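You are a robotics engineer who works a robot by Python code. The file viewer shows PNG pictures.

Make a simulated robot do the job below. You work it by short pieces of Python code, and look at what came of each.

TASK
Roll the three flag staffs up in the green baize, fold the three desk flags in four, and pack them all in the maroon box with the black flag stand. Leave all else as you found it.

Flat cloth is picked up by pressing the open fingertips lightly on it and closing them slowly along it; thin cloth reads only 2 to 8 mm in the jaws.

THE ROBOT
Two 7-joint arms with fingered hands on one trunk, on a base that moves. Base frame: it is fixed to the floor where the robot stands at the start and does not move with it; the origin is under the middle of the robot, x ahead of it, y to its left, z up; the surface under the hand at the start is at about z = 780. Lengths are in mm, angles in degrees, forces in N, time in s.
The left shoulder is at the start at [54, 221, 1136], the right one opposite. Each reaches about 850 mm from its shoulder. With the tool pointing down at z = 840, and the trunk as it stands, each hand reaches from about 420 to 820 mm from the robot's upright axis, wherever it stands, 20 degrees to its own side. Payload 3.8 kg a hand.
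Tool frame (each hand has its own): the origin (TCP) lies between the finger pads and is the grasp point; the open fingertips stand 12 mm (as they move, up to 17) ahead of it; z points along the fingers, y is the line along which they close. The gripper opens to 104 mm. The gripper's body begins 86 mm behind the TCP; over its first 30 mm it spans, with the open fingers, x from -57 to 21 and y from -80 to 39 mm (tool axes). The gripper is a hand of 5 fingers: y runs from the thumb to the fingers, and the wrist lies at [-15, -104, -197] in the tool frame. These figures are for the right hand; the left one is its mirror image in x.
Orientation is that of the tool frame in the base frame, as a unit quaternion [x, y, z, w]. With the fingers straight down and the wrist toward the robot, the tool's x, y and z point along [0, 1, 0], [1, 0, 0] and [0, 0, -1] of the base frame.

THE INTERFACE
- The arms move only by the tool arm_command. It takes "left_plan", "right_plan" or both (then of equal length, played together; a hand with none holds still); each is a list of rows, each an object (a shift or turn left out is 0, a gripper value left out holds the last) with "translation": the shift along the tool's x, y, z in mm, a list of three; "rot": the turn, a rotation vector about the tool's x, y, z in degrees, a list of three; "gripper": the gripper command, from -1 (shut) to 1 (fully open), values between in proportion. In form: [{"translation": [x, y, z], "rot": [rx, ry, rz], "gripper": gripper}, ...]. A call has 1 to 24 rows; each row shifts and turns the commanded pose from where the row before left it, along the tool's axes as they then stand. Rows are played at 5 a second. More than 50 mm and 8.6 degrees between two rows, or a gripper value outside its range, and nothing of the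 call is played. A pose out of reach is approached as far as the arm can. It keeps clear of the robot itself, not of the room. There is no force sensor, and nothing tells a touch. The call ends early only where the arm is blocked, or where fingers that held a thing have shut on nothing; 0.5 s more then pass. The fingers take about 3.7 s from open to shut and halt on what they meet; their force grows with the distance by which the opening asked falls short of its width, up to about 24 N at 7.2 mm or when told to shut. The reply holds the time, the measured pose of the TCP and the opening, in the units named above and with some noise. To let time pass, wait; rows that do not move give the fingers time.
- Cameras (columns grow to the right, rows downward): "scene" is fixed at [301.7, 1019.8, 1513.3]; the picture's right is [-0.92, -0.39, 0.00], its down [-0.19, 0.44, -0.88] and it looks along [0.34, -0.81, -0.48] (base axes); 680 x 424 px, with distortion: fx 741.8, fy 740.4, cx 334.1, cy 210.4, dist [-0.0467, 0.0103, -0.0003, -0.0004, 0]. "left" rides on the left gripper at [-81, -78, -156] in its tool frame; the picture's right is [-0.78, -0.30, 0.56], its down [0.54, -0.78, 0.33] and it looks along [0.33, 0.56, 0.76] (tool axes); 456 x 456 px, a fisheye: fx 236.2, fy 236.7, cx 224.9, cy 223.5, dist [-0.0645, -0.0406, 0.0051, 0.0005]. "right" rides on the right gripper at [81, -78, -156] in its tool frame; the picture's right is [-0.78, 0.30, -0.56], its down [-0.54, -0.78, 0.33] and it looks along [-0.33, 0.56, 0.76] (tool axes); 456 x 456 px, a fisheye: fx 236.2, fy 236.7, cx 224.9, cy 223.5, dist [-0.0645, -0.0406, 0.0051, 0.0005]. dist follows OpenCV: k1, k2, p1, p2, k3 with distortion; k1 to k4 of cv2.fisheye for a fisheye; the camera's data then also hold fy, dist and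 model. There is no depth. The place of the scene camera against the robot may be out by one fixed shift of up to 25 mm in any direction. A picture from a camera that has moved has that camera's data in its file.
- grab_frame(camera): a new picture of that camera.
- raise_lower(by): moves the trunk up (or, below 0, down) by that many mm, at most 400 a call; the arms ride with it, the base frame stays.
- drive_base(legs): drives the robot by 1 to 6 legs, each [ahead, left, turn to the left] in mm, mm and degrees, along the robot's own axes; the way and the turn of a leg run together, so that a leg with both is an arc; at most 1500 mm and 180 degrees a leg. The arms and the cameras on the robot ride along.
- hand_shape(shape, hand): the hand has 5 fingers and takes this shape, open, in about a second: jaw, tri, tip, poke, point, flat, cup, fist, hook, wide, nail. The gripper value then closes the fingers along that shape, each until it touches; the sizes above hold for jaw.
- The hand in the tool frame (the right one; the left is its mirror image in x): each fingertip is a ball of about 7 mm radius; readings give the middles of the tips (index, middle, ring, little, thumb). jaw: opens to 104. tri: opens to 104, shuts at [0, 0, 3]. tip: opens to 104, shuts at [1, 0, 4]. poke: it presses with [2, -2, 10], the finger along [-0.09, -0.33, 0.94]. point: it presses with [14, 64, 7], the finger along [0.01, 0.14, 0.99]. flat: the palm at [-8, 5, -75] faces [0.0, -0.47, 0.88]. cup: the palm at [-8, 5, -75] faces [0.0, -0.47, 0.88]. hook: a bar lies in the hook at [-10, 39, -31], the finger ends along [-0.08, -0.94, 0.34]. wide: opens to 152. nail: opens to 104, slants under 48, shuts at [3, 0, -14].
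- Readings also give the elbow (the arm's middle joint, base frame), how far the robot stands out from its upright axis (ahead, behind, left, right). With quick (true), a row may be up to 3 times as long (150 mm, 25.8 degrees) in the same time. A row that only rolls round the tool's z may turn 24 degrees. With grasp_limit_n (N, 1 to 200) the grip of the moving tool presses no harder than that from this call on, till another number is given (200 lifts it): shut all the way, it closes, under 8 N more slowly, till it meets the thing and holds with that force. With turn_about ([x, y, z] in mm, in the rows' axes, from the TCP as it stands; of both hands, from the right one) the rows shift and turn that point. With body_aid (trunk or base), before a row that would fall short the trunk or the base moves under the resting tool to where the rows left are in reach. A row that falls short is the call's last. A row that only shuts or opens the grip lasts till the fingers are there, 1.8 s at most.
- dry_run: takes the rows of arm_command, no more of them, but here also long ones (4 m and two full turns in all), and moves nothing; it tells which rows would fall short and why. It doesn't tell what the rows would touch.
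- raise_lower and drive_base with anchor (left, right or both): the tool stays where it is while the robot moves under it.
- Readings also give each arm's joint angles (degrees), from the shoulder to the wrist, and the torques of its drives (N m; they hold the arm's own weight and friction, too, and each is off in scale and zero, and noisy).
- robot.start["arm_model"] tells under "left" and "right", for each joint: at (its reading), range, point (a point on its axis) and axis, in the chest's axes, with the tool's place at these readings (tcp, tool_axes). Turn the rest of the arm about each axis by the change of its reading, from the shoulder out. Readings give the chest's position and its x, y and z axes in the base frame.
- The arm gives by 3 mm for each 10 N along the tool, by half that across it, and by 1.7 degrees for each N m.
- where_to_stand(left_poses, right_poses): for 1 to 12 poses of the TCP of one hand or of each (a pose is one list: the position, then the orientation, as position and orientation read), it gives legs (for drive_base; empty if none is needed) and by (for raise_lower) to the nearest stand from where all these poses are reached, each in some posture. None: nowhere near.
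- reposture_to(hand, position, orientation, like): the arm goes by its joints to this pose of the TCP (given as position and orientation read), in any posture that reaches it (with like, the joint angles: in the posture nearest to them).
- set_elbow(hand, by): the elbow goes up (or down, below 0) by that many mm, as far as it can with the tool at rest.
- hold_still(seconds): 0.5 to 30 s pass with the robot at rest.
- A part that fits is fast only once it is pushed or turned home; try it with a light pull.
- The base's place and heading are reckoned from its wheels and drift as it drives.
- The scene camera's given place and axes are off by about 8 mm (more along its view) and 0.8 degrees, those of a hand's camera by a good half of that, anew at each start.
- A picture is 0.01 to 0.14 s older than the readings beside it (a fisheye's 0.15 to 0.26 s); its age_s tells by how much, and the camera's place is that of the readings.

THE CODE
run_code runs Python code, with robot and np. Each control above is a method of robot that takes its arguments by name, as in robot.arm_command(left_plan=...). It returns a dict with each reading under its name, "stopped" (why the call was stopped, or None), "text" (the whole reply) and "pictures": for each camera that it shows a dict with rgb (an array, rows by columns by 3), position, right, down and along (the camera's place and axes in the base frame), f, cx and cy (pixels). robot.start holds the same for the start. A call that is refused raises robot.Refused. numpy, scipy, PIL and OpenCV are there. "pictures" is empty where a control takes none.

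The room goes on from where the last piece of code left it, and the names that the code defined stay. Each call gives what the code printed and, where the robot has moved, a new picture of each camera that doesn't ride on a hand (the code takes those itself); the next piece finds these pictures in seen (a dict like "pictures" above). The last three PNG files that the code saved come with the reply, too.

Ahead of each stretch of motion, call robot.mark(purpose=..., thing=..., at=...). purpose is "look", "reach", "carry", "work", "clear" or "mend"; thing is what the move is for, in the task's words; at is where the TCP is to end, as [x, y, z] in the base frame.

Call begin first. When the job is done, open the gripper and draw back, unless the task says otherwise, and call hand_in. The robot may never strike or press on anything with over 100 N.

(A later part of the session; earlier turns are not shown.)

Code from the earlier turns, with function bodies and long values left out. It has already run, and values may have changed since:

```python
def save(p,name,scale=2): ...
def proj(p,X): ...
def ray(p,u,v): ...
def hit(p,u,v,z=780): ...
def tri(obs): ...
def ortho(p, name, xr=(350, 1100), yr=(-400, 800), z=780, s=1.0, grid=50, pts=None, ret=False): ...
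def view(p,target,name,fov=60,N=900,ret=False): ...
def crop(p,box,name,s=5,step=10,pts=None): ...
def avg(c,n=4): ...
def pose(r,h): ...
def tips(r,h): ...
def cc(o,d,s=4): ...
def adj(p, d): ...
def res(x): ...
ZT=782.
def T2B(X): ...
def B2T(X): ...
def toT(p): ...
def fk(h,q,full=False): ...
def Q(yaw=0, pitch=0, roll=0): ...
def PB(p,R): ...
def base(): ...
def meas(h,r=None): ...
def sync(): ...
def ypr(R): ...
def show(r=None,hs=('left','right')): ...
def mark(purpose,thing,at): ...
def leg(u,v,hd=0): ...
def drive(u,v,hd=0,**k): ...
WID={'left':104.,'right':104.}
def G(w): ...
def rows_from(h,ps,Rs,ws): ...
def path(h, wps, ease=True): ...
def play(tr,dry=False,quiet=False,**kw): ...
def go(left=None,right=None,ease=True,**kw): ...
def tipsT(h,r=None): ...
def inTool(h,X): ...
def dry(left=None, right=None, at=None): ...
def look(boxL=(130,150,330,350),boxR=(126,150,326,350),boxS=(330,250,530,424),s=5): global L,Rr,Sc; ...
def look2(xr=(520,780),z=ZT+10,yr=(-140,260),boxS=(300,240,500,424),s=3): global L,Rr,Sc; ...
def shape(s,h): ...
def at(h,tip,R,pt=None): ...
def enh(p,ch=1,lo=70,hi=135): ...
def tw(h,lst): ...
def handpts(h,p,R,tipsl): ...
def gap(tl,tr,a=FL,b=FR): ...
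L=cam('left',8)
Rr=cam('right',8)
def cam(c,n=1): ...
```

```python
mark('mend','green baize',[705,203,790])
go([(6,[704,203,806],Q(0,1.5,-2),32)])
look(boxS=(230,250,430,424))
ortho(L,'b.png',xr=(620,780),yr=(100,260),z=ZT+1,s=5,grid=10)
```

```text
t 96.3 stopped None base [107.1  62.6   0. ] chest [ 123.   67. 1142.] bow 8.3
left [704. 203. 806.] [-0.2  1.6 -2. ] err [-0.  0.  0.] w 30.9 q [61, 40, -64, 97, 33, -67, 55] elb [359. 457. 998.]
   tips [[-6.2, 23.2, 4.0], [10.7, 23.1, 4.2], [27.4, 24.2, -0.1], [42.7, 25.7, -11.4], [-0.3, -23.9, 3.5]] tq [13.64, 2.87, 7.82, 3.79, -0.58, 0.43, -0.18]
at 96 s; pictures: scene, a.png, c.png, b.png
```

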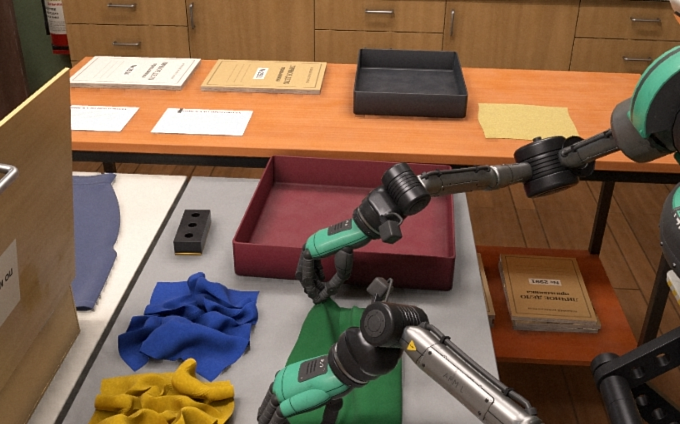

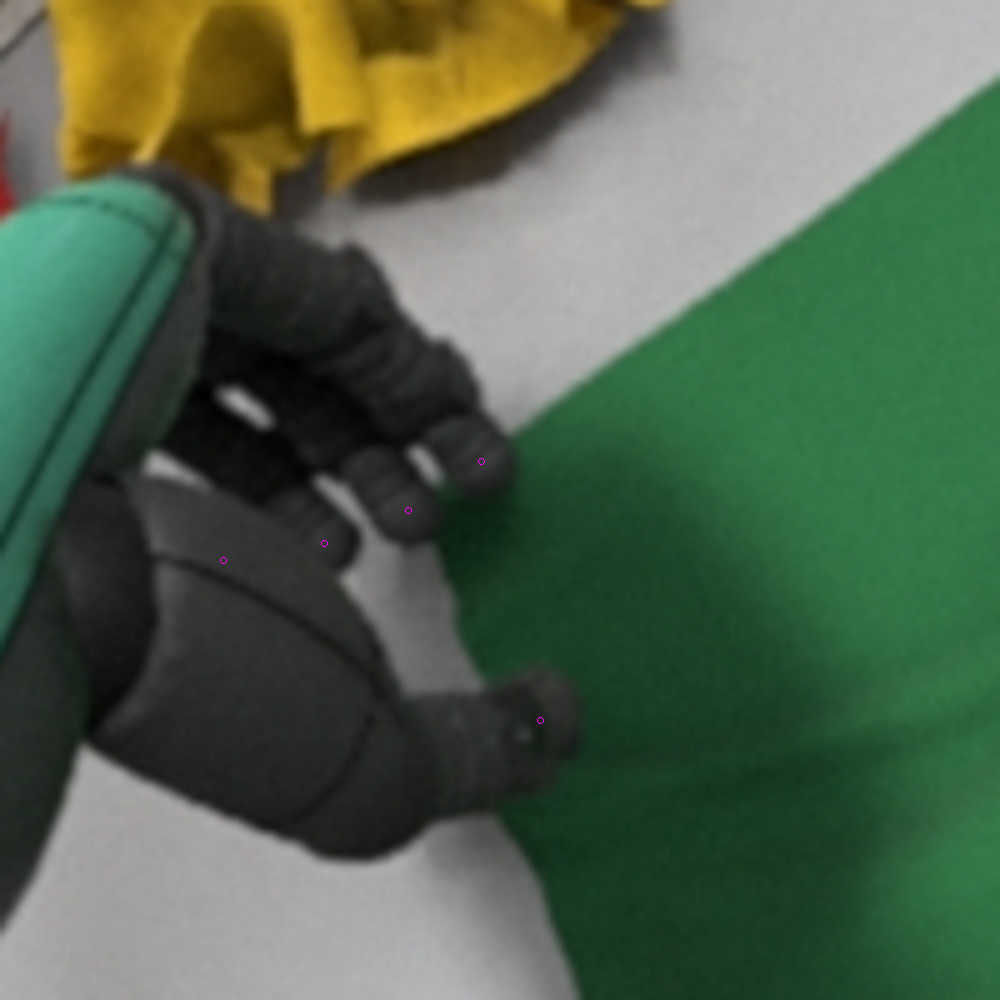

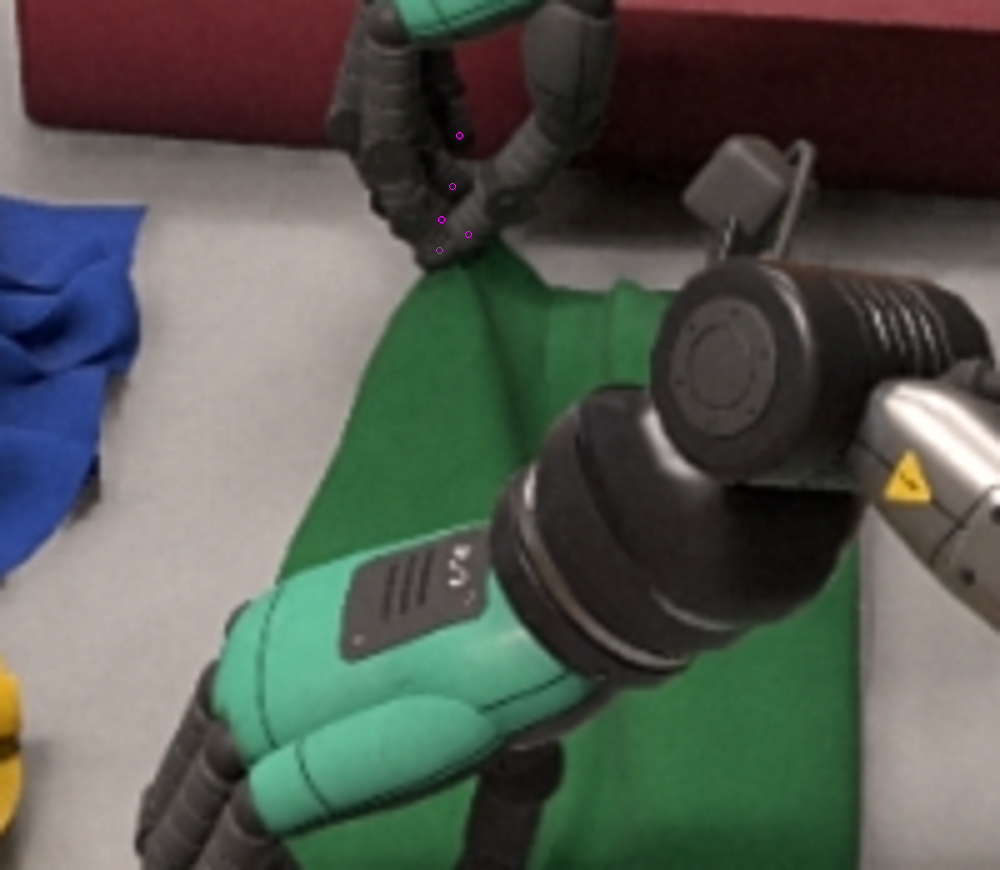

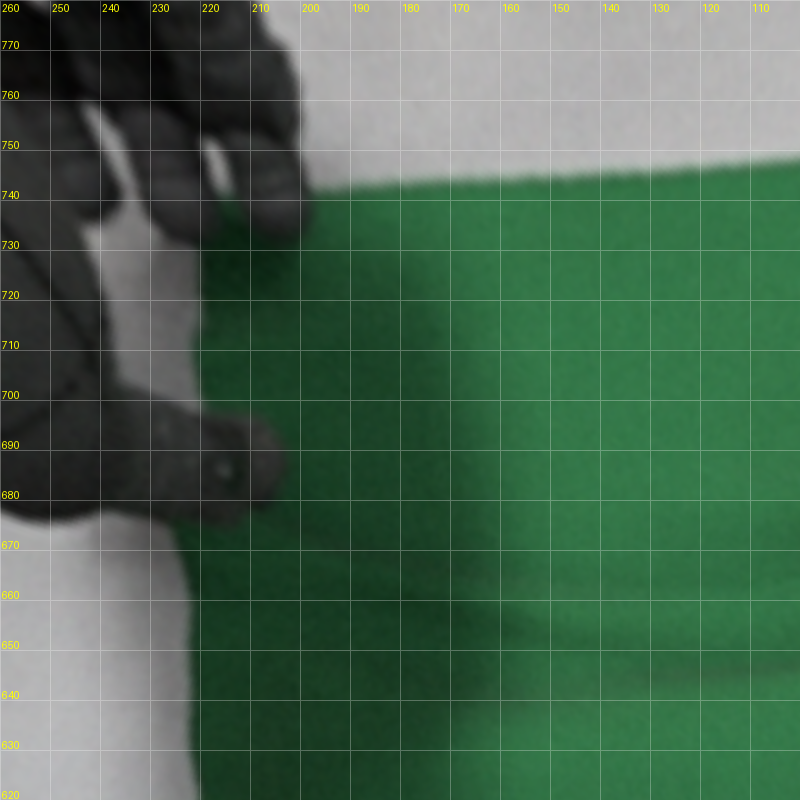

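```python
go([(2,[712,196,801],Q(0,0,-2),32),(5,[712,196,789],None,32)])
go([(4,[706,196,789],None,16)],ease=False)
look(boxS=(230,250,430,424))
ortho(L,'b.png',xr=(620,780),yr=(100,260),z=ZT+1,s=5,grid=10)
```

```text
t 97.7 stopped None base [107.1  62.6   0. ] chest [ 122.   67. 1142.] bow 8.3
left [712.4 196.1 793.5] [-0.2  0.5 -2.2] err [0.4 0.1 4.5] w 32.8 q [61, 37, -64, 92, 33, -66, 54] elb [367. 443. 994.]
   tips [[-6.2, 23.2, 4.0], [10.9, 23.7, 2.8], [27.4, 24.2, -0.1], [42.7, 25.7, -11.4], [1.8, -23.7, 3.5]] tq [10.83, 1.45, 4.84, 2.34, -0.09, 0.03, -0.3]
t 99.1 stopped None base [107.2  62.6   0. ] chest [ 123.   67. 1142.] bow 8.3
left [707.4 195.5 791.6] [-0.1  0.6 -2.2] err [ 1.4 -0.5  2.6] w 17.9 q [60, 38, -64, 94, 32, -66, 55] elb [363. 447. 992.]
   tips [[-6.3, 10.0, 2.5], [10.8, 13.4, 1.7], [28.0, 12.0, 0.1], [42.2, 14.1, -12.2], [-1.2, -2.8, -0.6]] tq [11.68, 2.89, 6.1, 2.71, -0.04, 0.05, -0.3]
at 99 s; pictures: scene, a.png, c.png, b.png
```

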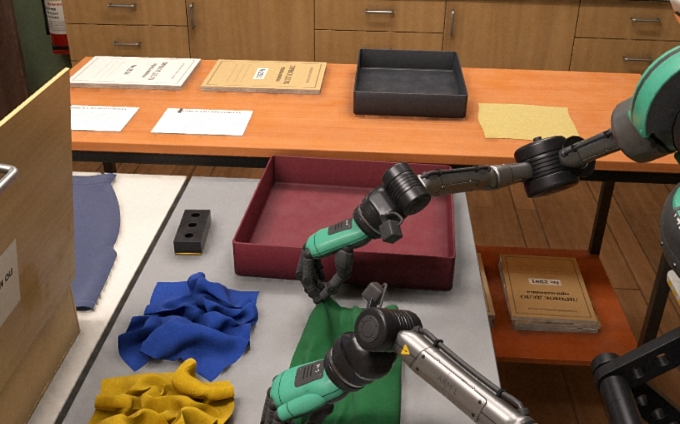

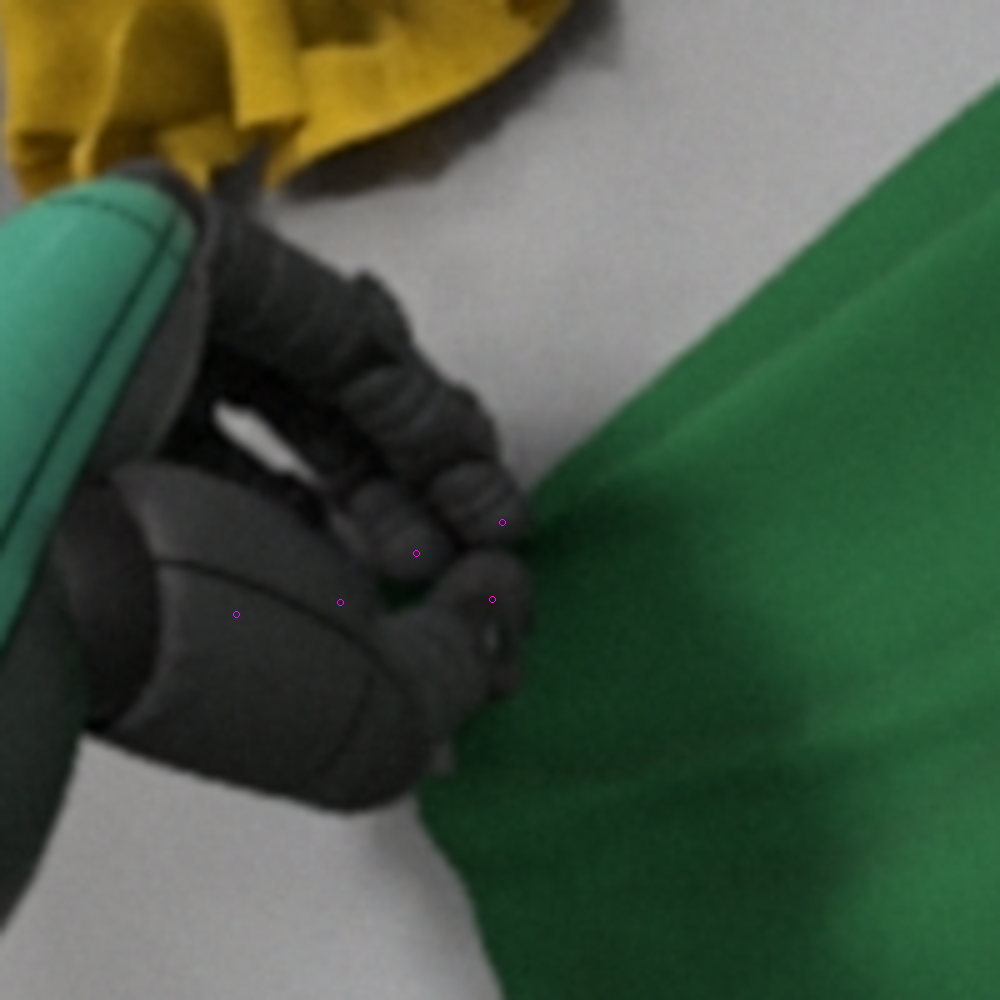

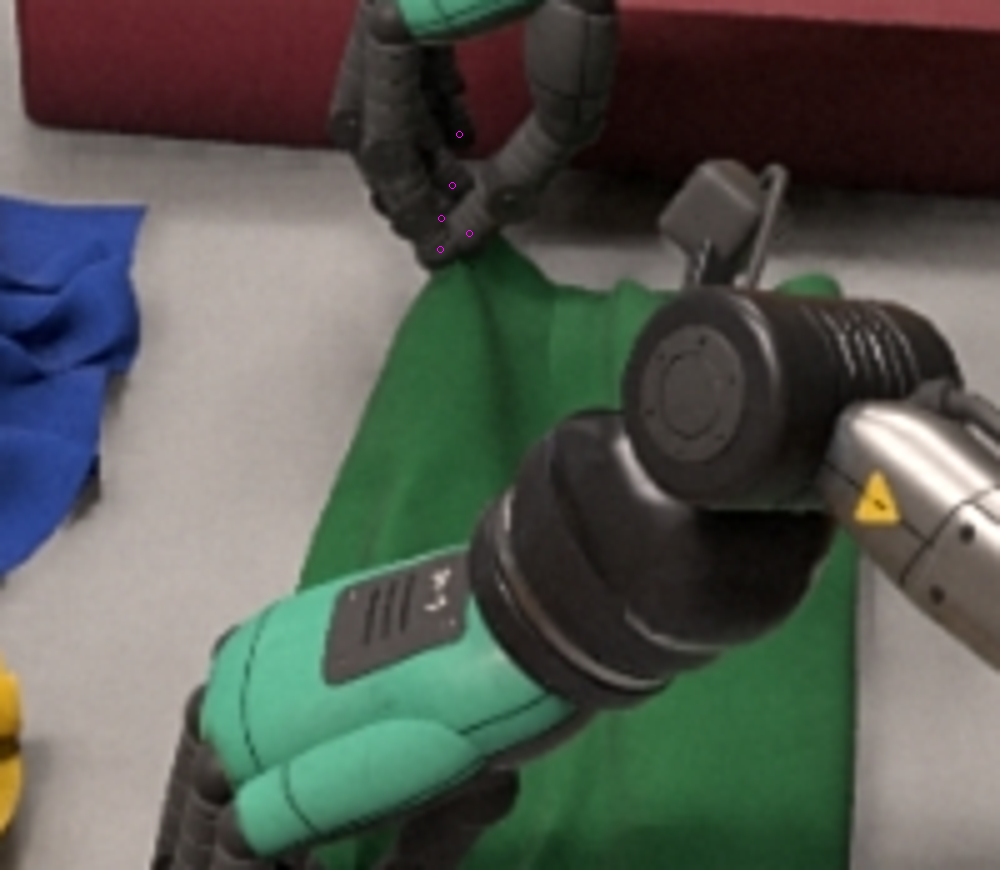

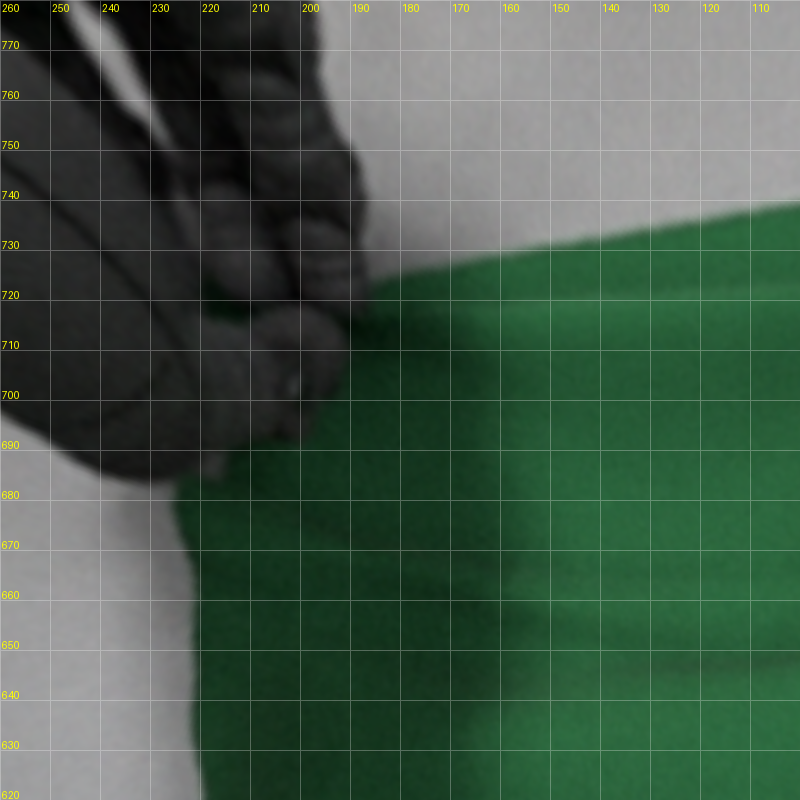

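```python
mark('work','green baize',[670,199,862])
WID['right']=0
go([(1,None,None,0),(3,None,None,0),(6,[702,197,808],None,0),(10,[693,198,826],Q(0,5,-4),0)],[(6,None,None,0),(10,[699,-68,831],Q(0,7,5),0)])
look((150,60,456,366),(0,60,306,366),(230,230,450,424))
```

```text
t 102.0 stopped None base [107.2  62.6   0. ] chest [ 123.   67. 1142.] bow 8.3
left [693.2 198.  825.8] [ 0.   4.8 -3.8] err [ 0.2 -0.  -0.2] w 5.3 q [59, 43, -62, 103, 30, -67, 58] elb [349. 468. 998.]
   tips [[-5.7, 8.8, 3.0], [10.9, 7.5, 3.6], [28.7, 4.5, -0.4], [42.6, 6.4, -11.9], [0.4, -4.2, 0.9]] tq [13.8, 2.04, 7.79, 3.45, -0.55, 0.37, -0.24]
right [699.6 -67.6 830.8] [0.1 7.2 5.3] err [ 0.6  0.4 -0.2] w 6.2 q [46, 37, -45, 104, 24, -69, 49] elb [ 327. -314.  953.]
   tips [[6.0, 6.8, 3.0], [-11.6, 7.7, 2.2], [-28.1, 5.8, -0.8], [-41.7, 5.8, -12.4], [0.7, -1.6, -0.9]] tq [12.39, 2.99, 6.69, 4.32, -0.59, 0.75, -0.04]
at 102 s; pictures: scene, a.png, b.png, c.png
```

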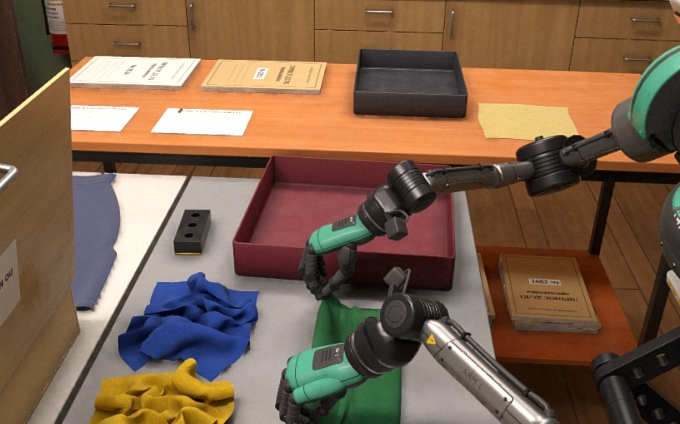

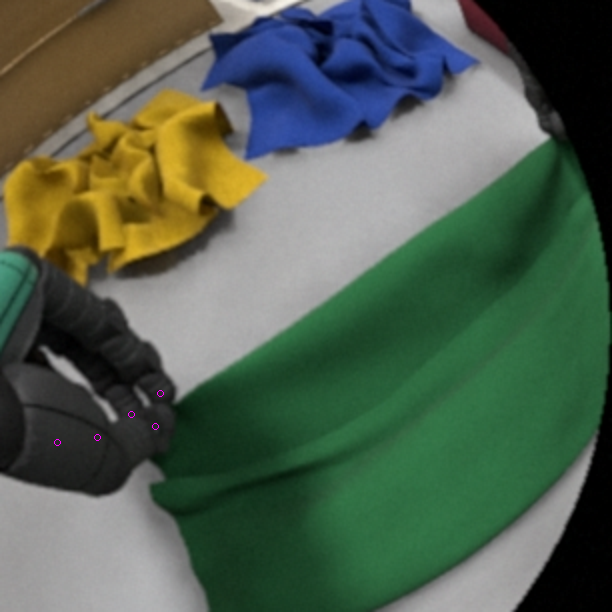

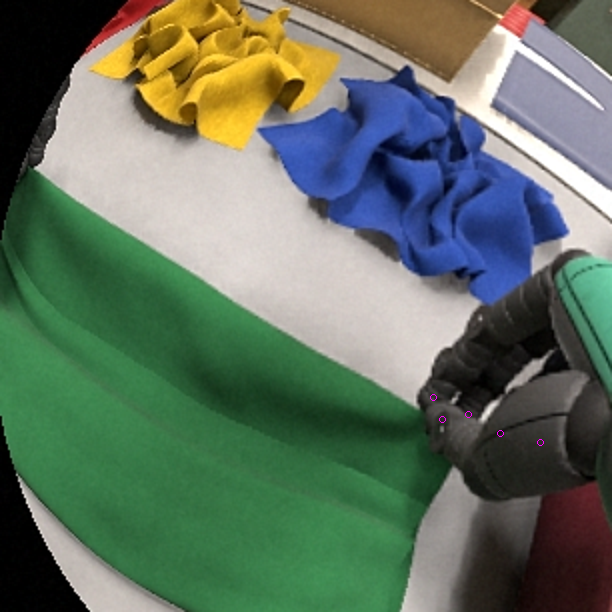

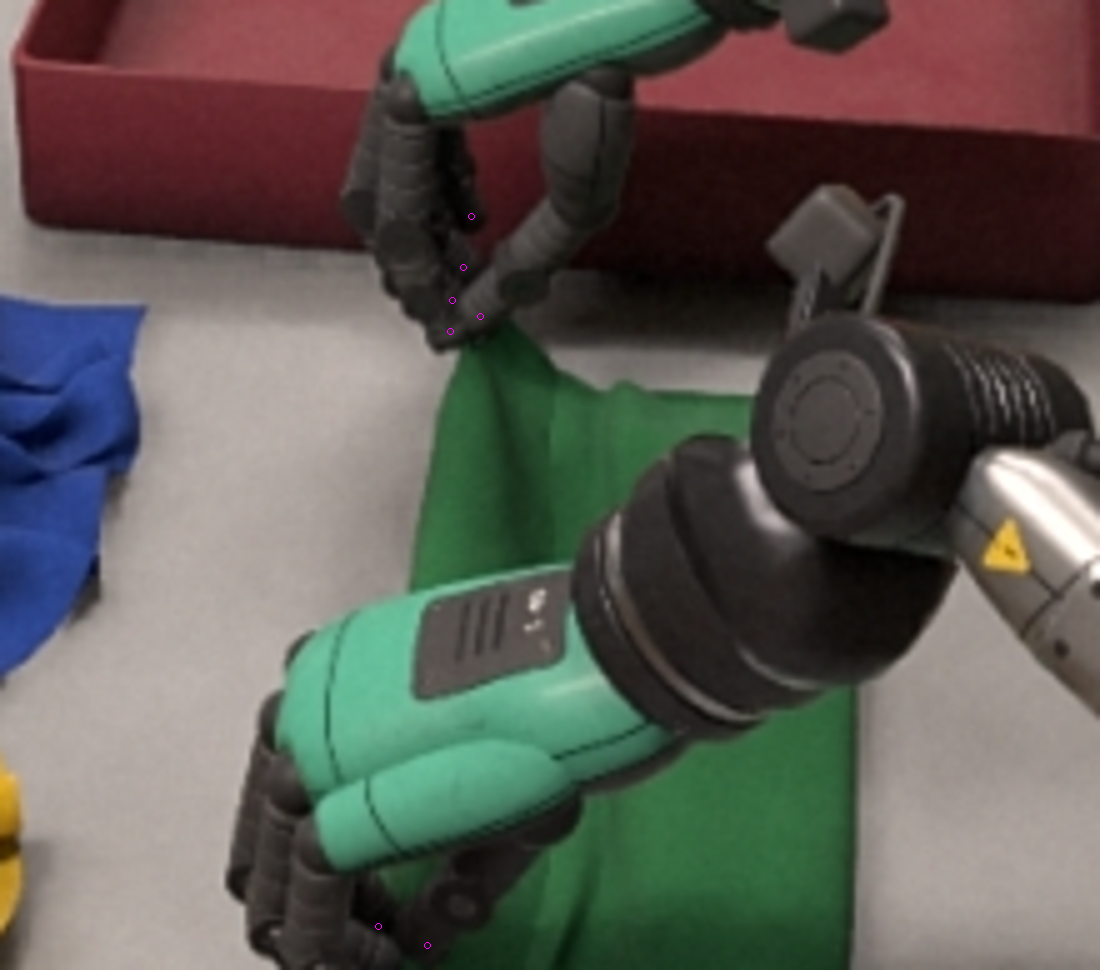

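```python
go([(10,[680,199,866],Q(0,10,-5),0)],[(10,[685,-69,871],Q(0,10,5),0)])
look((150,100,456,406),(0,100,306,406),(250,210,470,424))
ortho(L,'a.png',xr=(500,760),yr=(-140,260),z=ZT+14,s=3,grid=20);ortho(Rr,'b.png',xr=(500,760),yr=(-140,260),z=ZT+14,s=3,grid=20)
```

```text
t 104.5 stopped None base [107.1  62.6   0. ] chest [ 124.   67. 1141.] bow 8.4
left [680.6 199.  865.2] [ 0.   9.7 -4.9] err [ 0.6 -0.  -0.8] w 5.3 q [59, 48, -60, 112, 28, -68, 62] elb [ 339.  486. 1009.]
   tips [[-5.7, 8.8, 3.0], [10.9, 7.5, 3.6], [28.7, 4.5, -0.4], [42.6, 6.4, -11.9], [0.4, -4.2, 0.9]] tq [12.98, 2.41, 8.07, 3.06, -0.74, 0.44, -0.25]
right [685.4 -68.5 871. ] [0.2 9.9 5.1] err [0.4 0.5 0. ] w 6.2 q [46, 40, -43, 111, 24, -73, 50] elb [ 323. -326.  959.]
   tips [[6.0, 6.8, 3.0], [-11.6, 7.7, 2.2], [-28.1, 5.8, -0.8], [-41.7, 5.8, -12.4], [0.7, -1.6, -0.9]] tq [12.7, 3.42, 6.99, 3.81, -0.57, 0.59, -0.1]
at 105 s; pictures: scene, c.png, a.png, b.png
```

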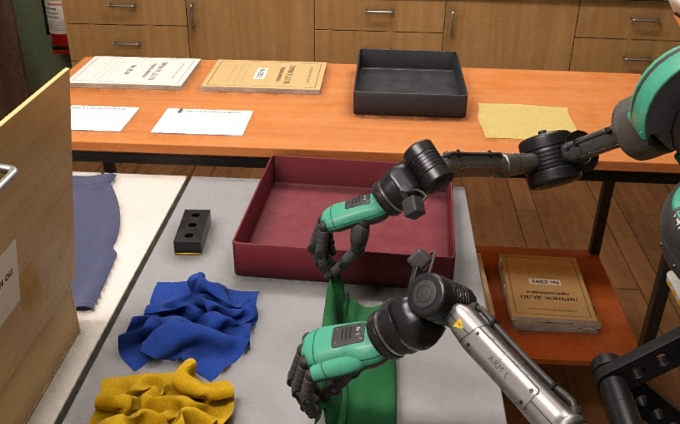

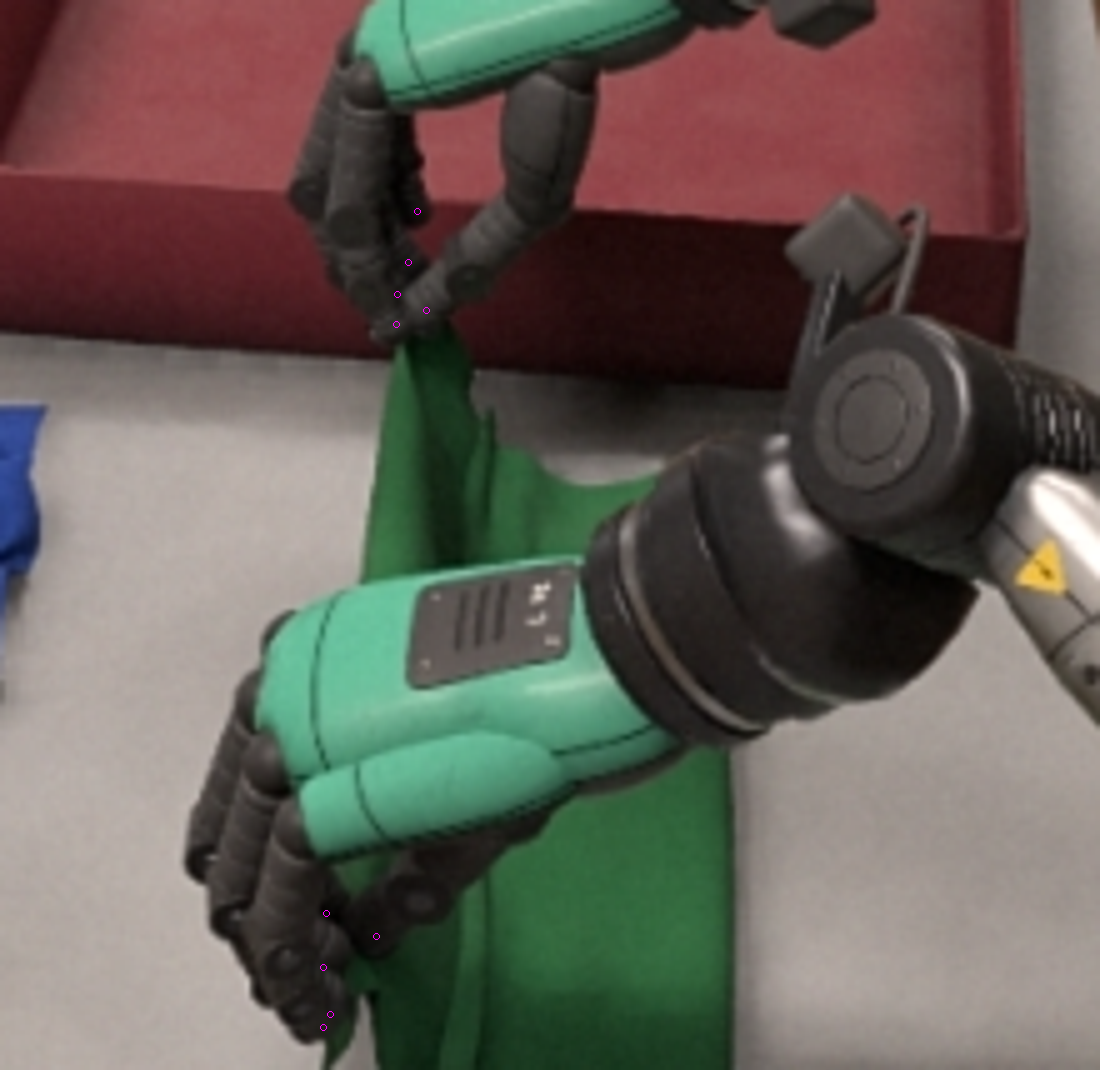

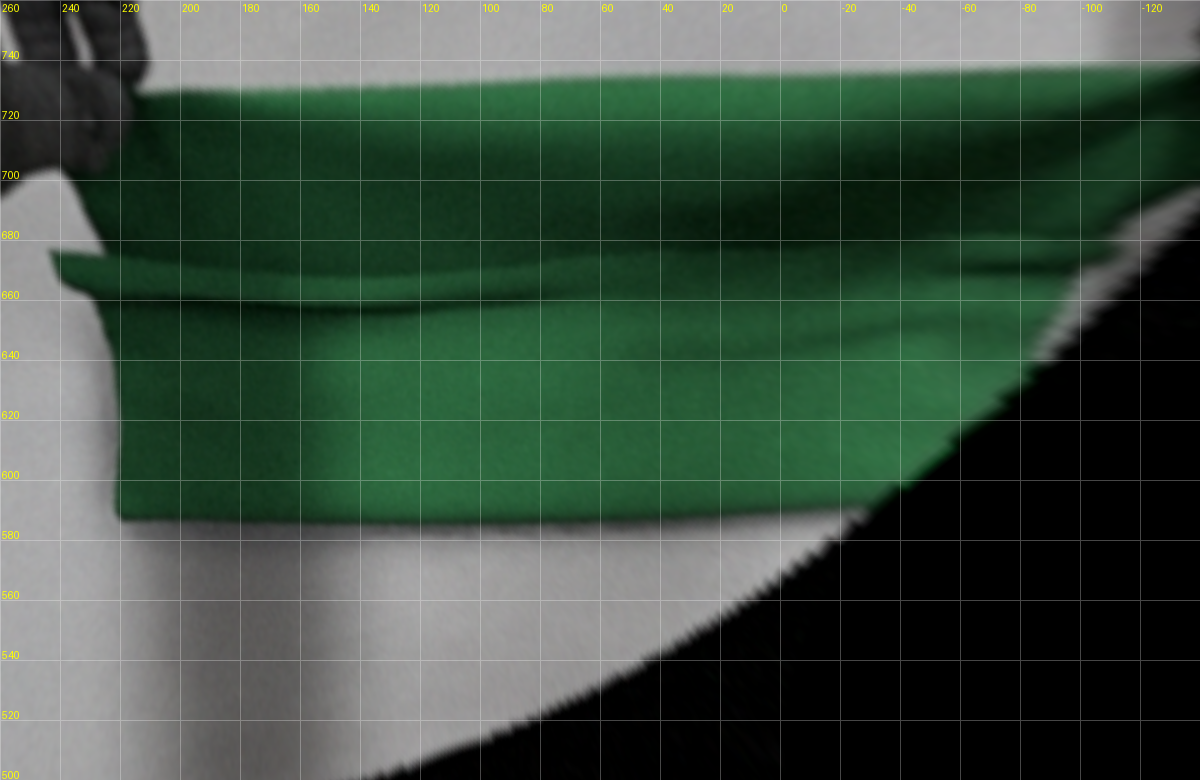

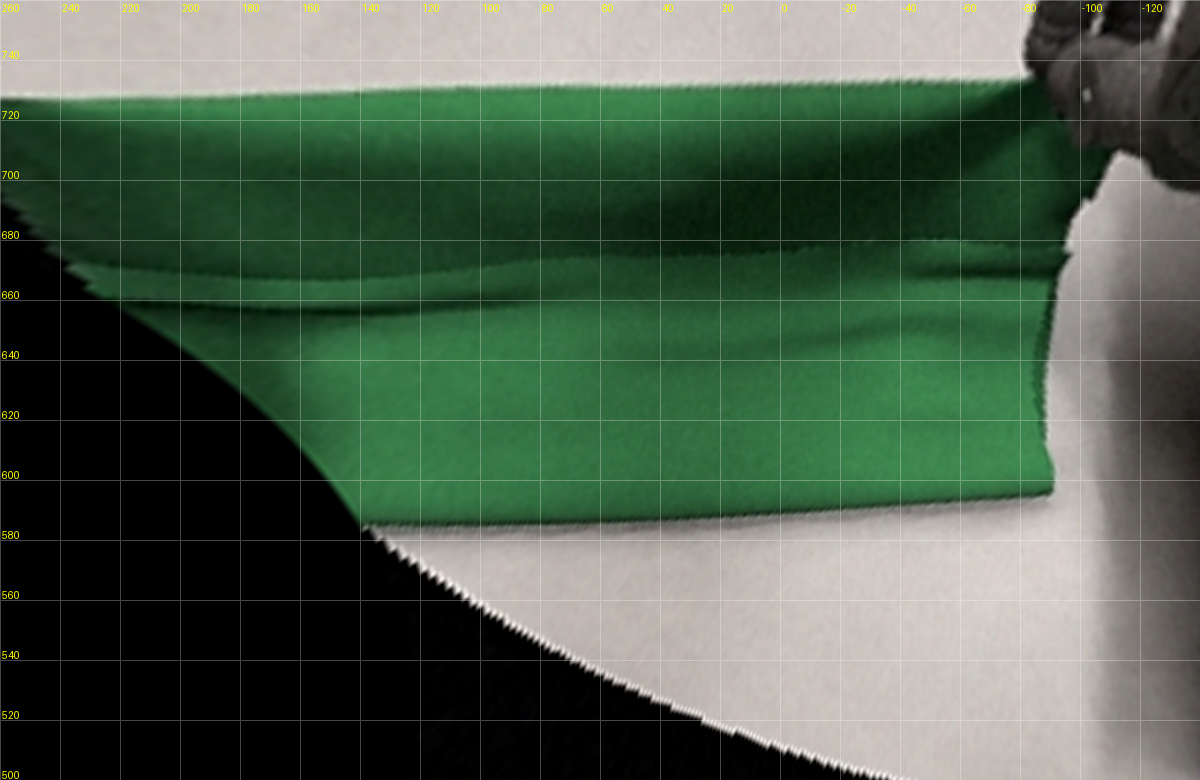

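```python
go([(10,[645,199,900],Q(0,5,-5),0)],[(10,[649,-69,905],Q(0,5,5),0)])
look((150,100,456,406),(0,100,306,406),(250,200,470,424))
ortho(L,'a.png',xr=(500,760),yr=(-140,260),z=ZT+14,s=3,grid=20);ortho(Rr,'b.png',xr=(500,760),yr=(-140,260),z=ZT+14,s=3,grid=20)
```

```text
t 106.9 stopped None base [107.1  62.6   0. ] chest [ 123.   67. 1141.] bow 8.4
left [645.2 199.2 900.4] [ 0.1  4.9 -4.9] err [0.2 0.2 0.4] w 5.3 q [62, 50, -57, 119, 37, -77, 61] elb [ 338.  494. 1022.]
   tips [[-5.7, 8.8, 3.0], [10.9, 7.5, 3.6], [28.7, 4.5, -0.4], [42.6, 6.4, -11.9], [0.4, -4.2, 0.9]] tq [12.6, 2.54, 7.84, 2.44, -0.67, 0.3, -0.25]
right [648.9 -68.8 905. ] [0.2 5.2 5. ] err [-0.1  0.2  0. ] w 6.2 q [48, 41, -40, 118, 31, -83, 50] elb [ 326. -332.  969.]
   tips [[6.0, 6.8, 3.0], [-11.6, 7.7, 2.2], [-28.1, 5.8, -0.8], [-41.7, 5.8, -12.4], [0.7, -1.6, -0.9]] tq [11.72, 3.04, 6.48, 2.73, -0.56, 0.6, -0.12]
at 107 s; pictures: scene, c.png, a.png, b.png
```

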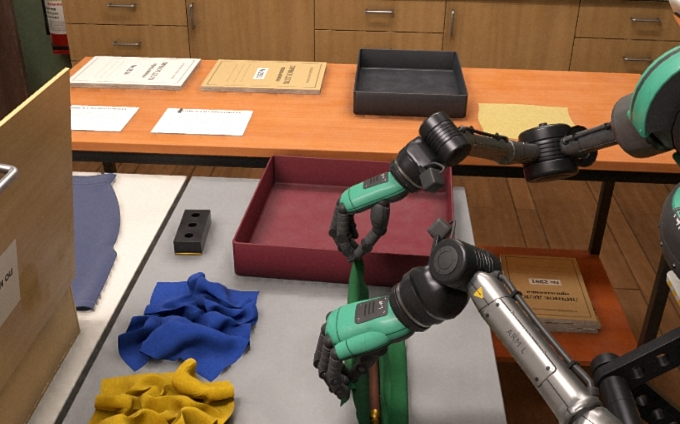

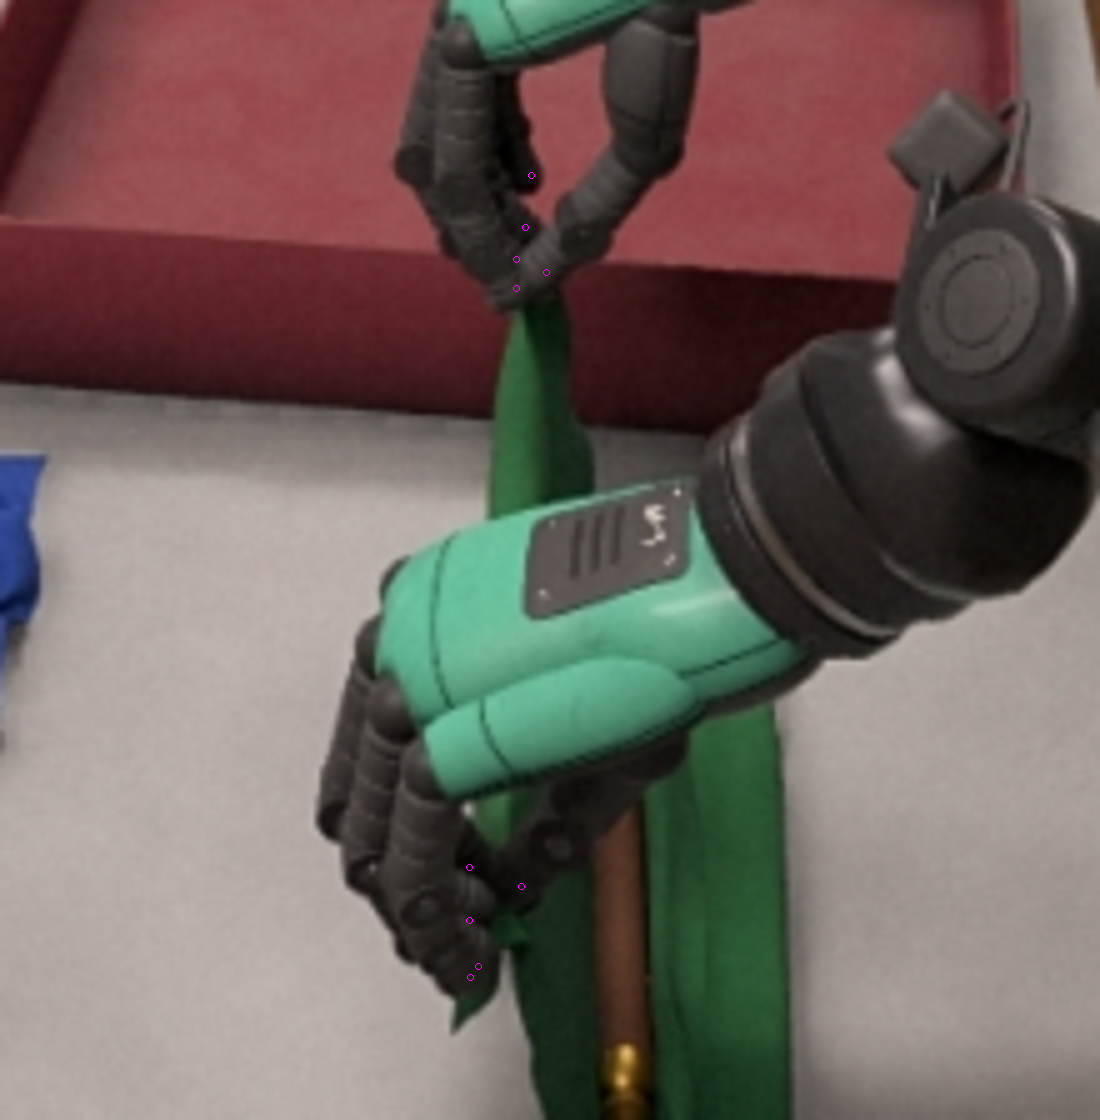

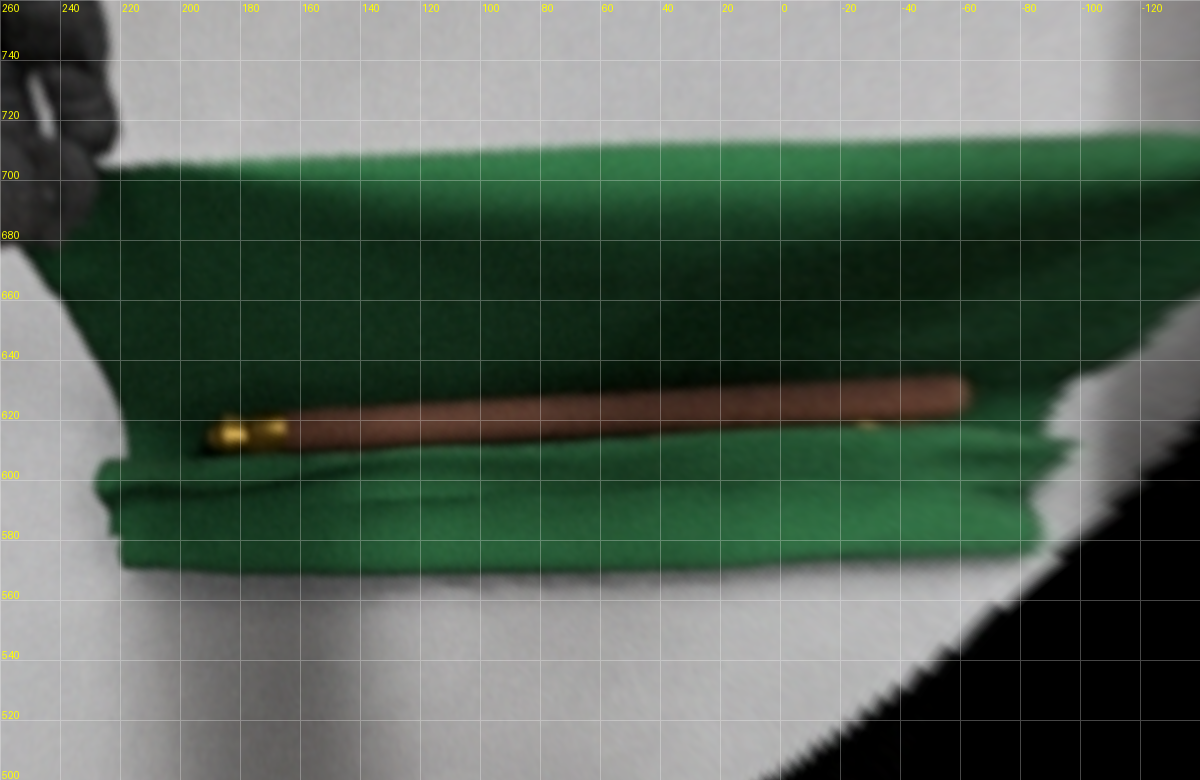

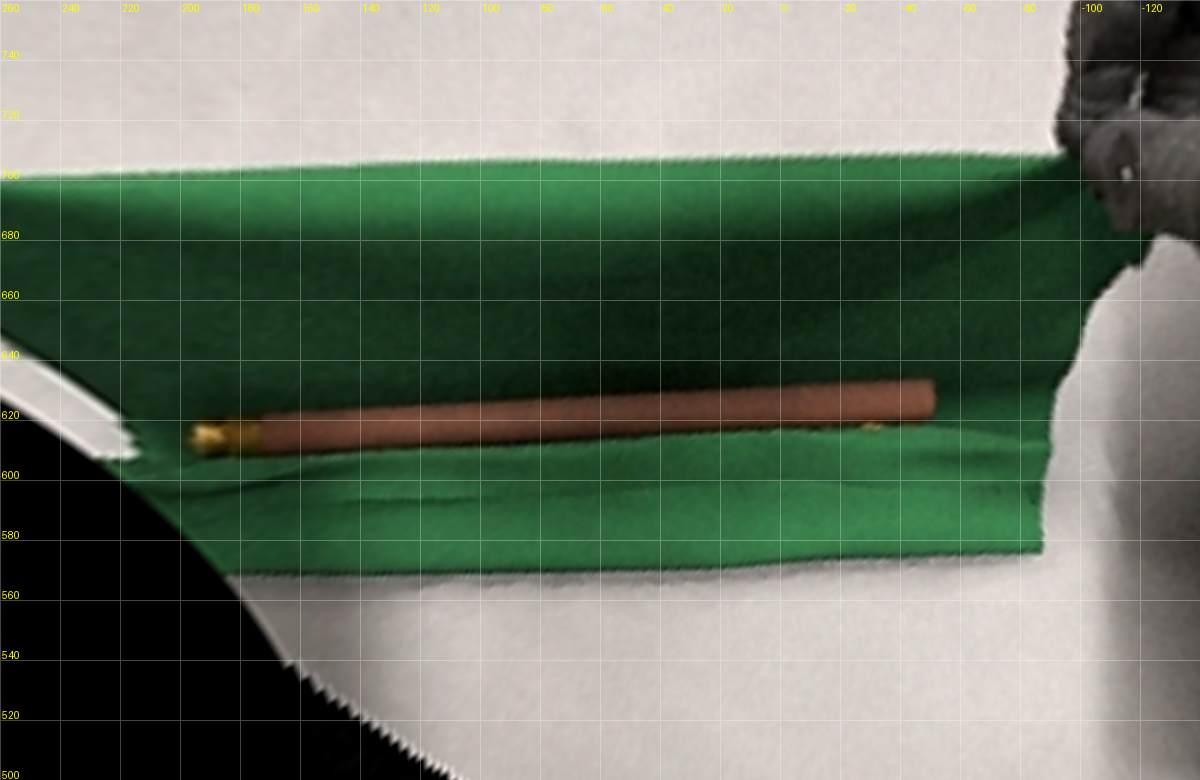

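```python
mark('work','green baize',[530,199,798])
go([(4,[615,199,891],Q(0,6,-5),0),(9,[577,199,860],Q(0,12,-5),0),(13,[548,199,826],Q(0,18,-5),0)],[(4,[619,-69,896],Q(0,6,5),0),(9,[581,-69,865],Q(0,12,5),0),(13,[552,-69,830],Q(0,18,5),0)])
look((150,60,456,366),(0,60,306,366),(300,220,520,424))
ortho(L,'a.png',xr=(480,720),yr=(-140,260),z=ZT+14,s=3,grid=20)
```

```text
t 110.2 stopped None base [107.1  62.6   0. ] chest [ 123.   67. 1142.] bow 8.3
left [547.7 198.8 826.4] [ 0.1 17.8 -4.8] err [-0.3 -0.2  0.4] w 5.3 q [41, 62, -67, 138, -1, -70, 83] elb [ 260.  532. 1006.]
   tips [[-5.7, 8.8, 3.0], [10.9, 7.5, 3.6], [28.7, 4.5, -0.4], [42.6, 6.4, -11.9], [0.4, -4.2, 0.9]] tq [6.92, 4.29, 6.04, 4.65, -0.89, -0.02, -0.22]
right [552.2 -68.9 830.2] [ 0.2 17.9  5.3] err [0.2 0.1 0.2] w 6.2 q [22, 56, -45, 138, -1, -68, 70] elb [ 222. -383.  962.]
   tips [[6.0, 6.8, 3.0], [-11.6, 7.7, 2.2], [-27.9, 4.6, -0.7], [-41.7, 5.8, -12.4], [0.7, -1.6, -0.9]] tq [6.34, 4.13, 5.12, 4.18, -0.88, 0.54, -0.09]
at 111 s; pictures: scene, b.png, c.png, a.png
```

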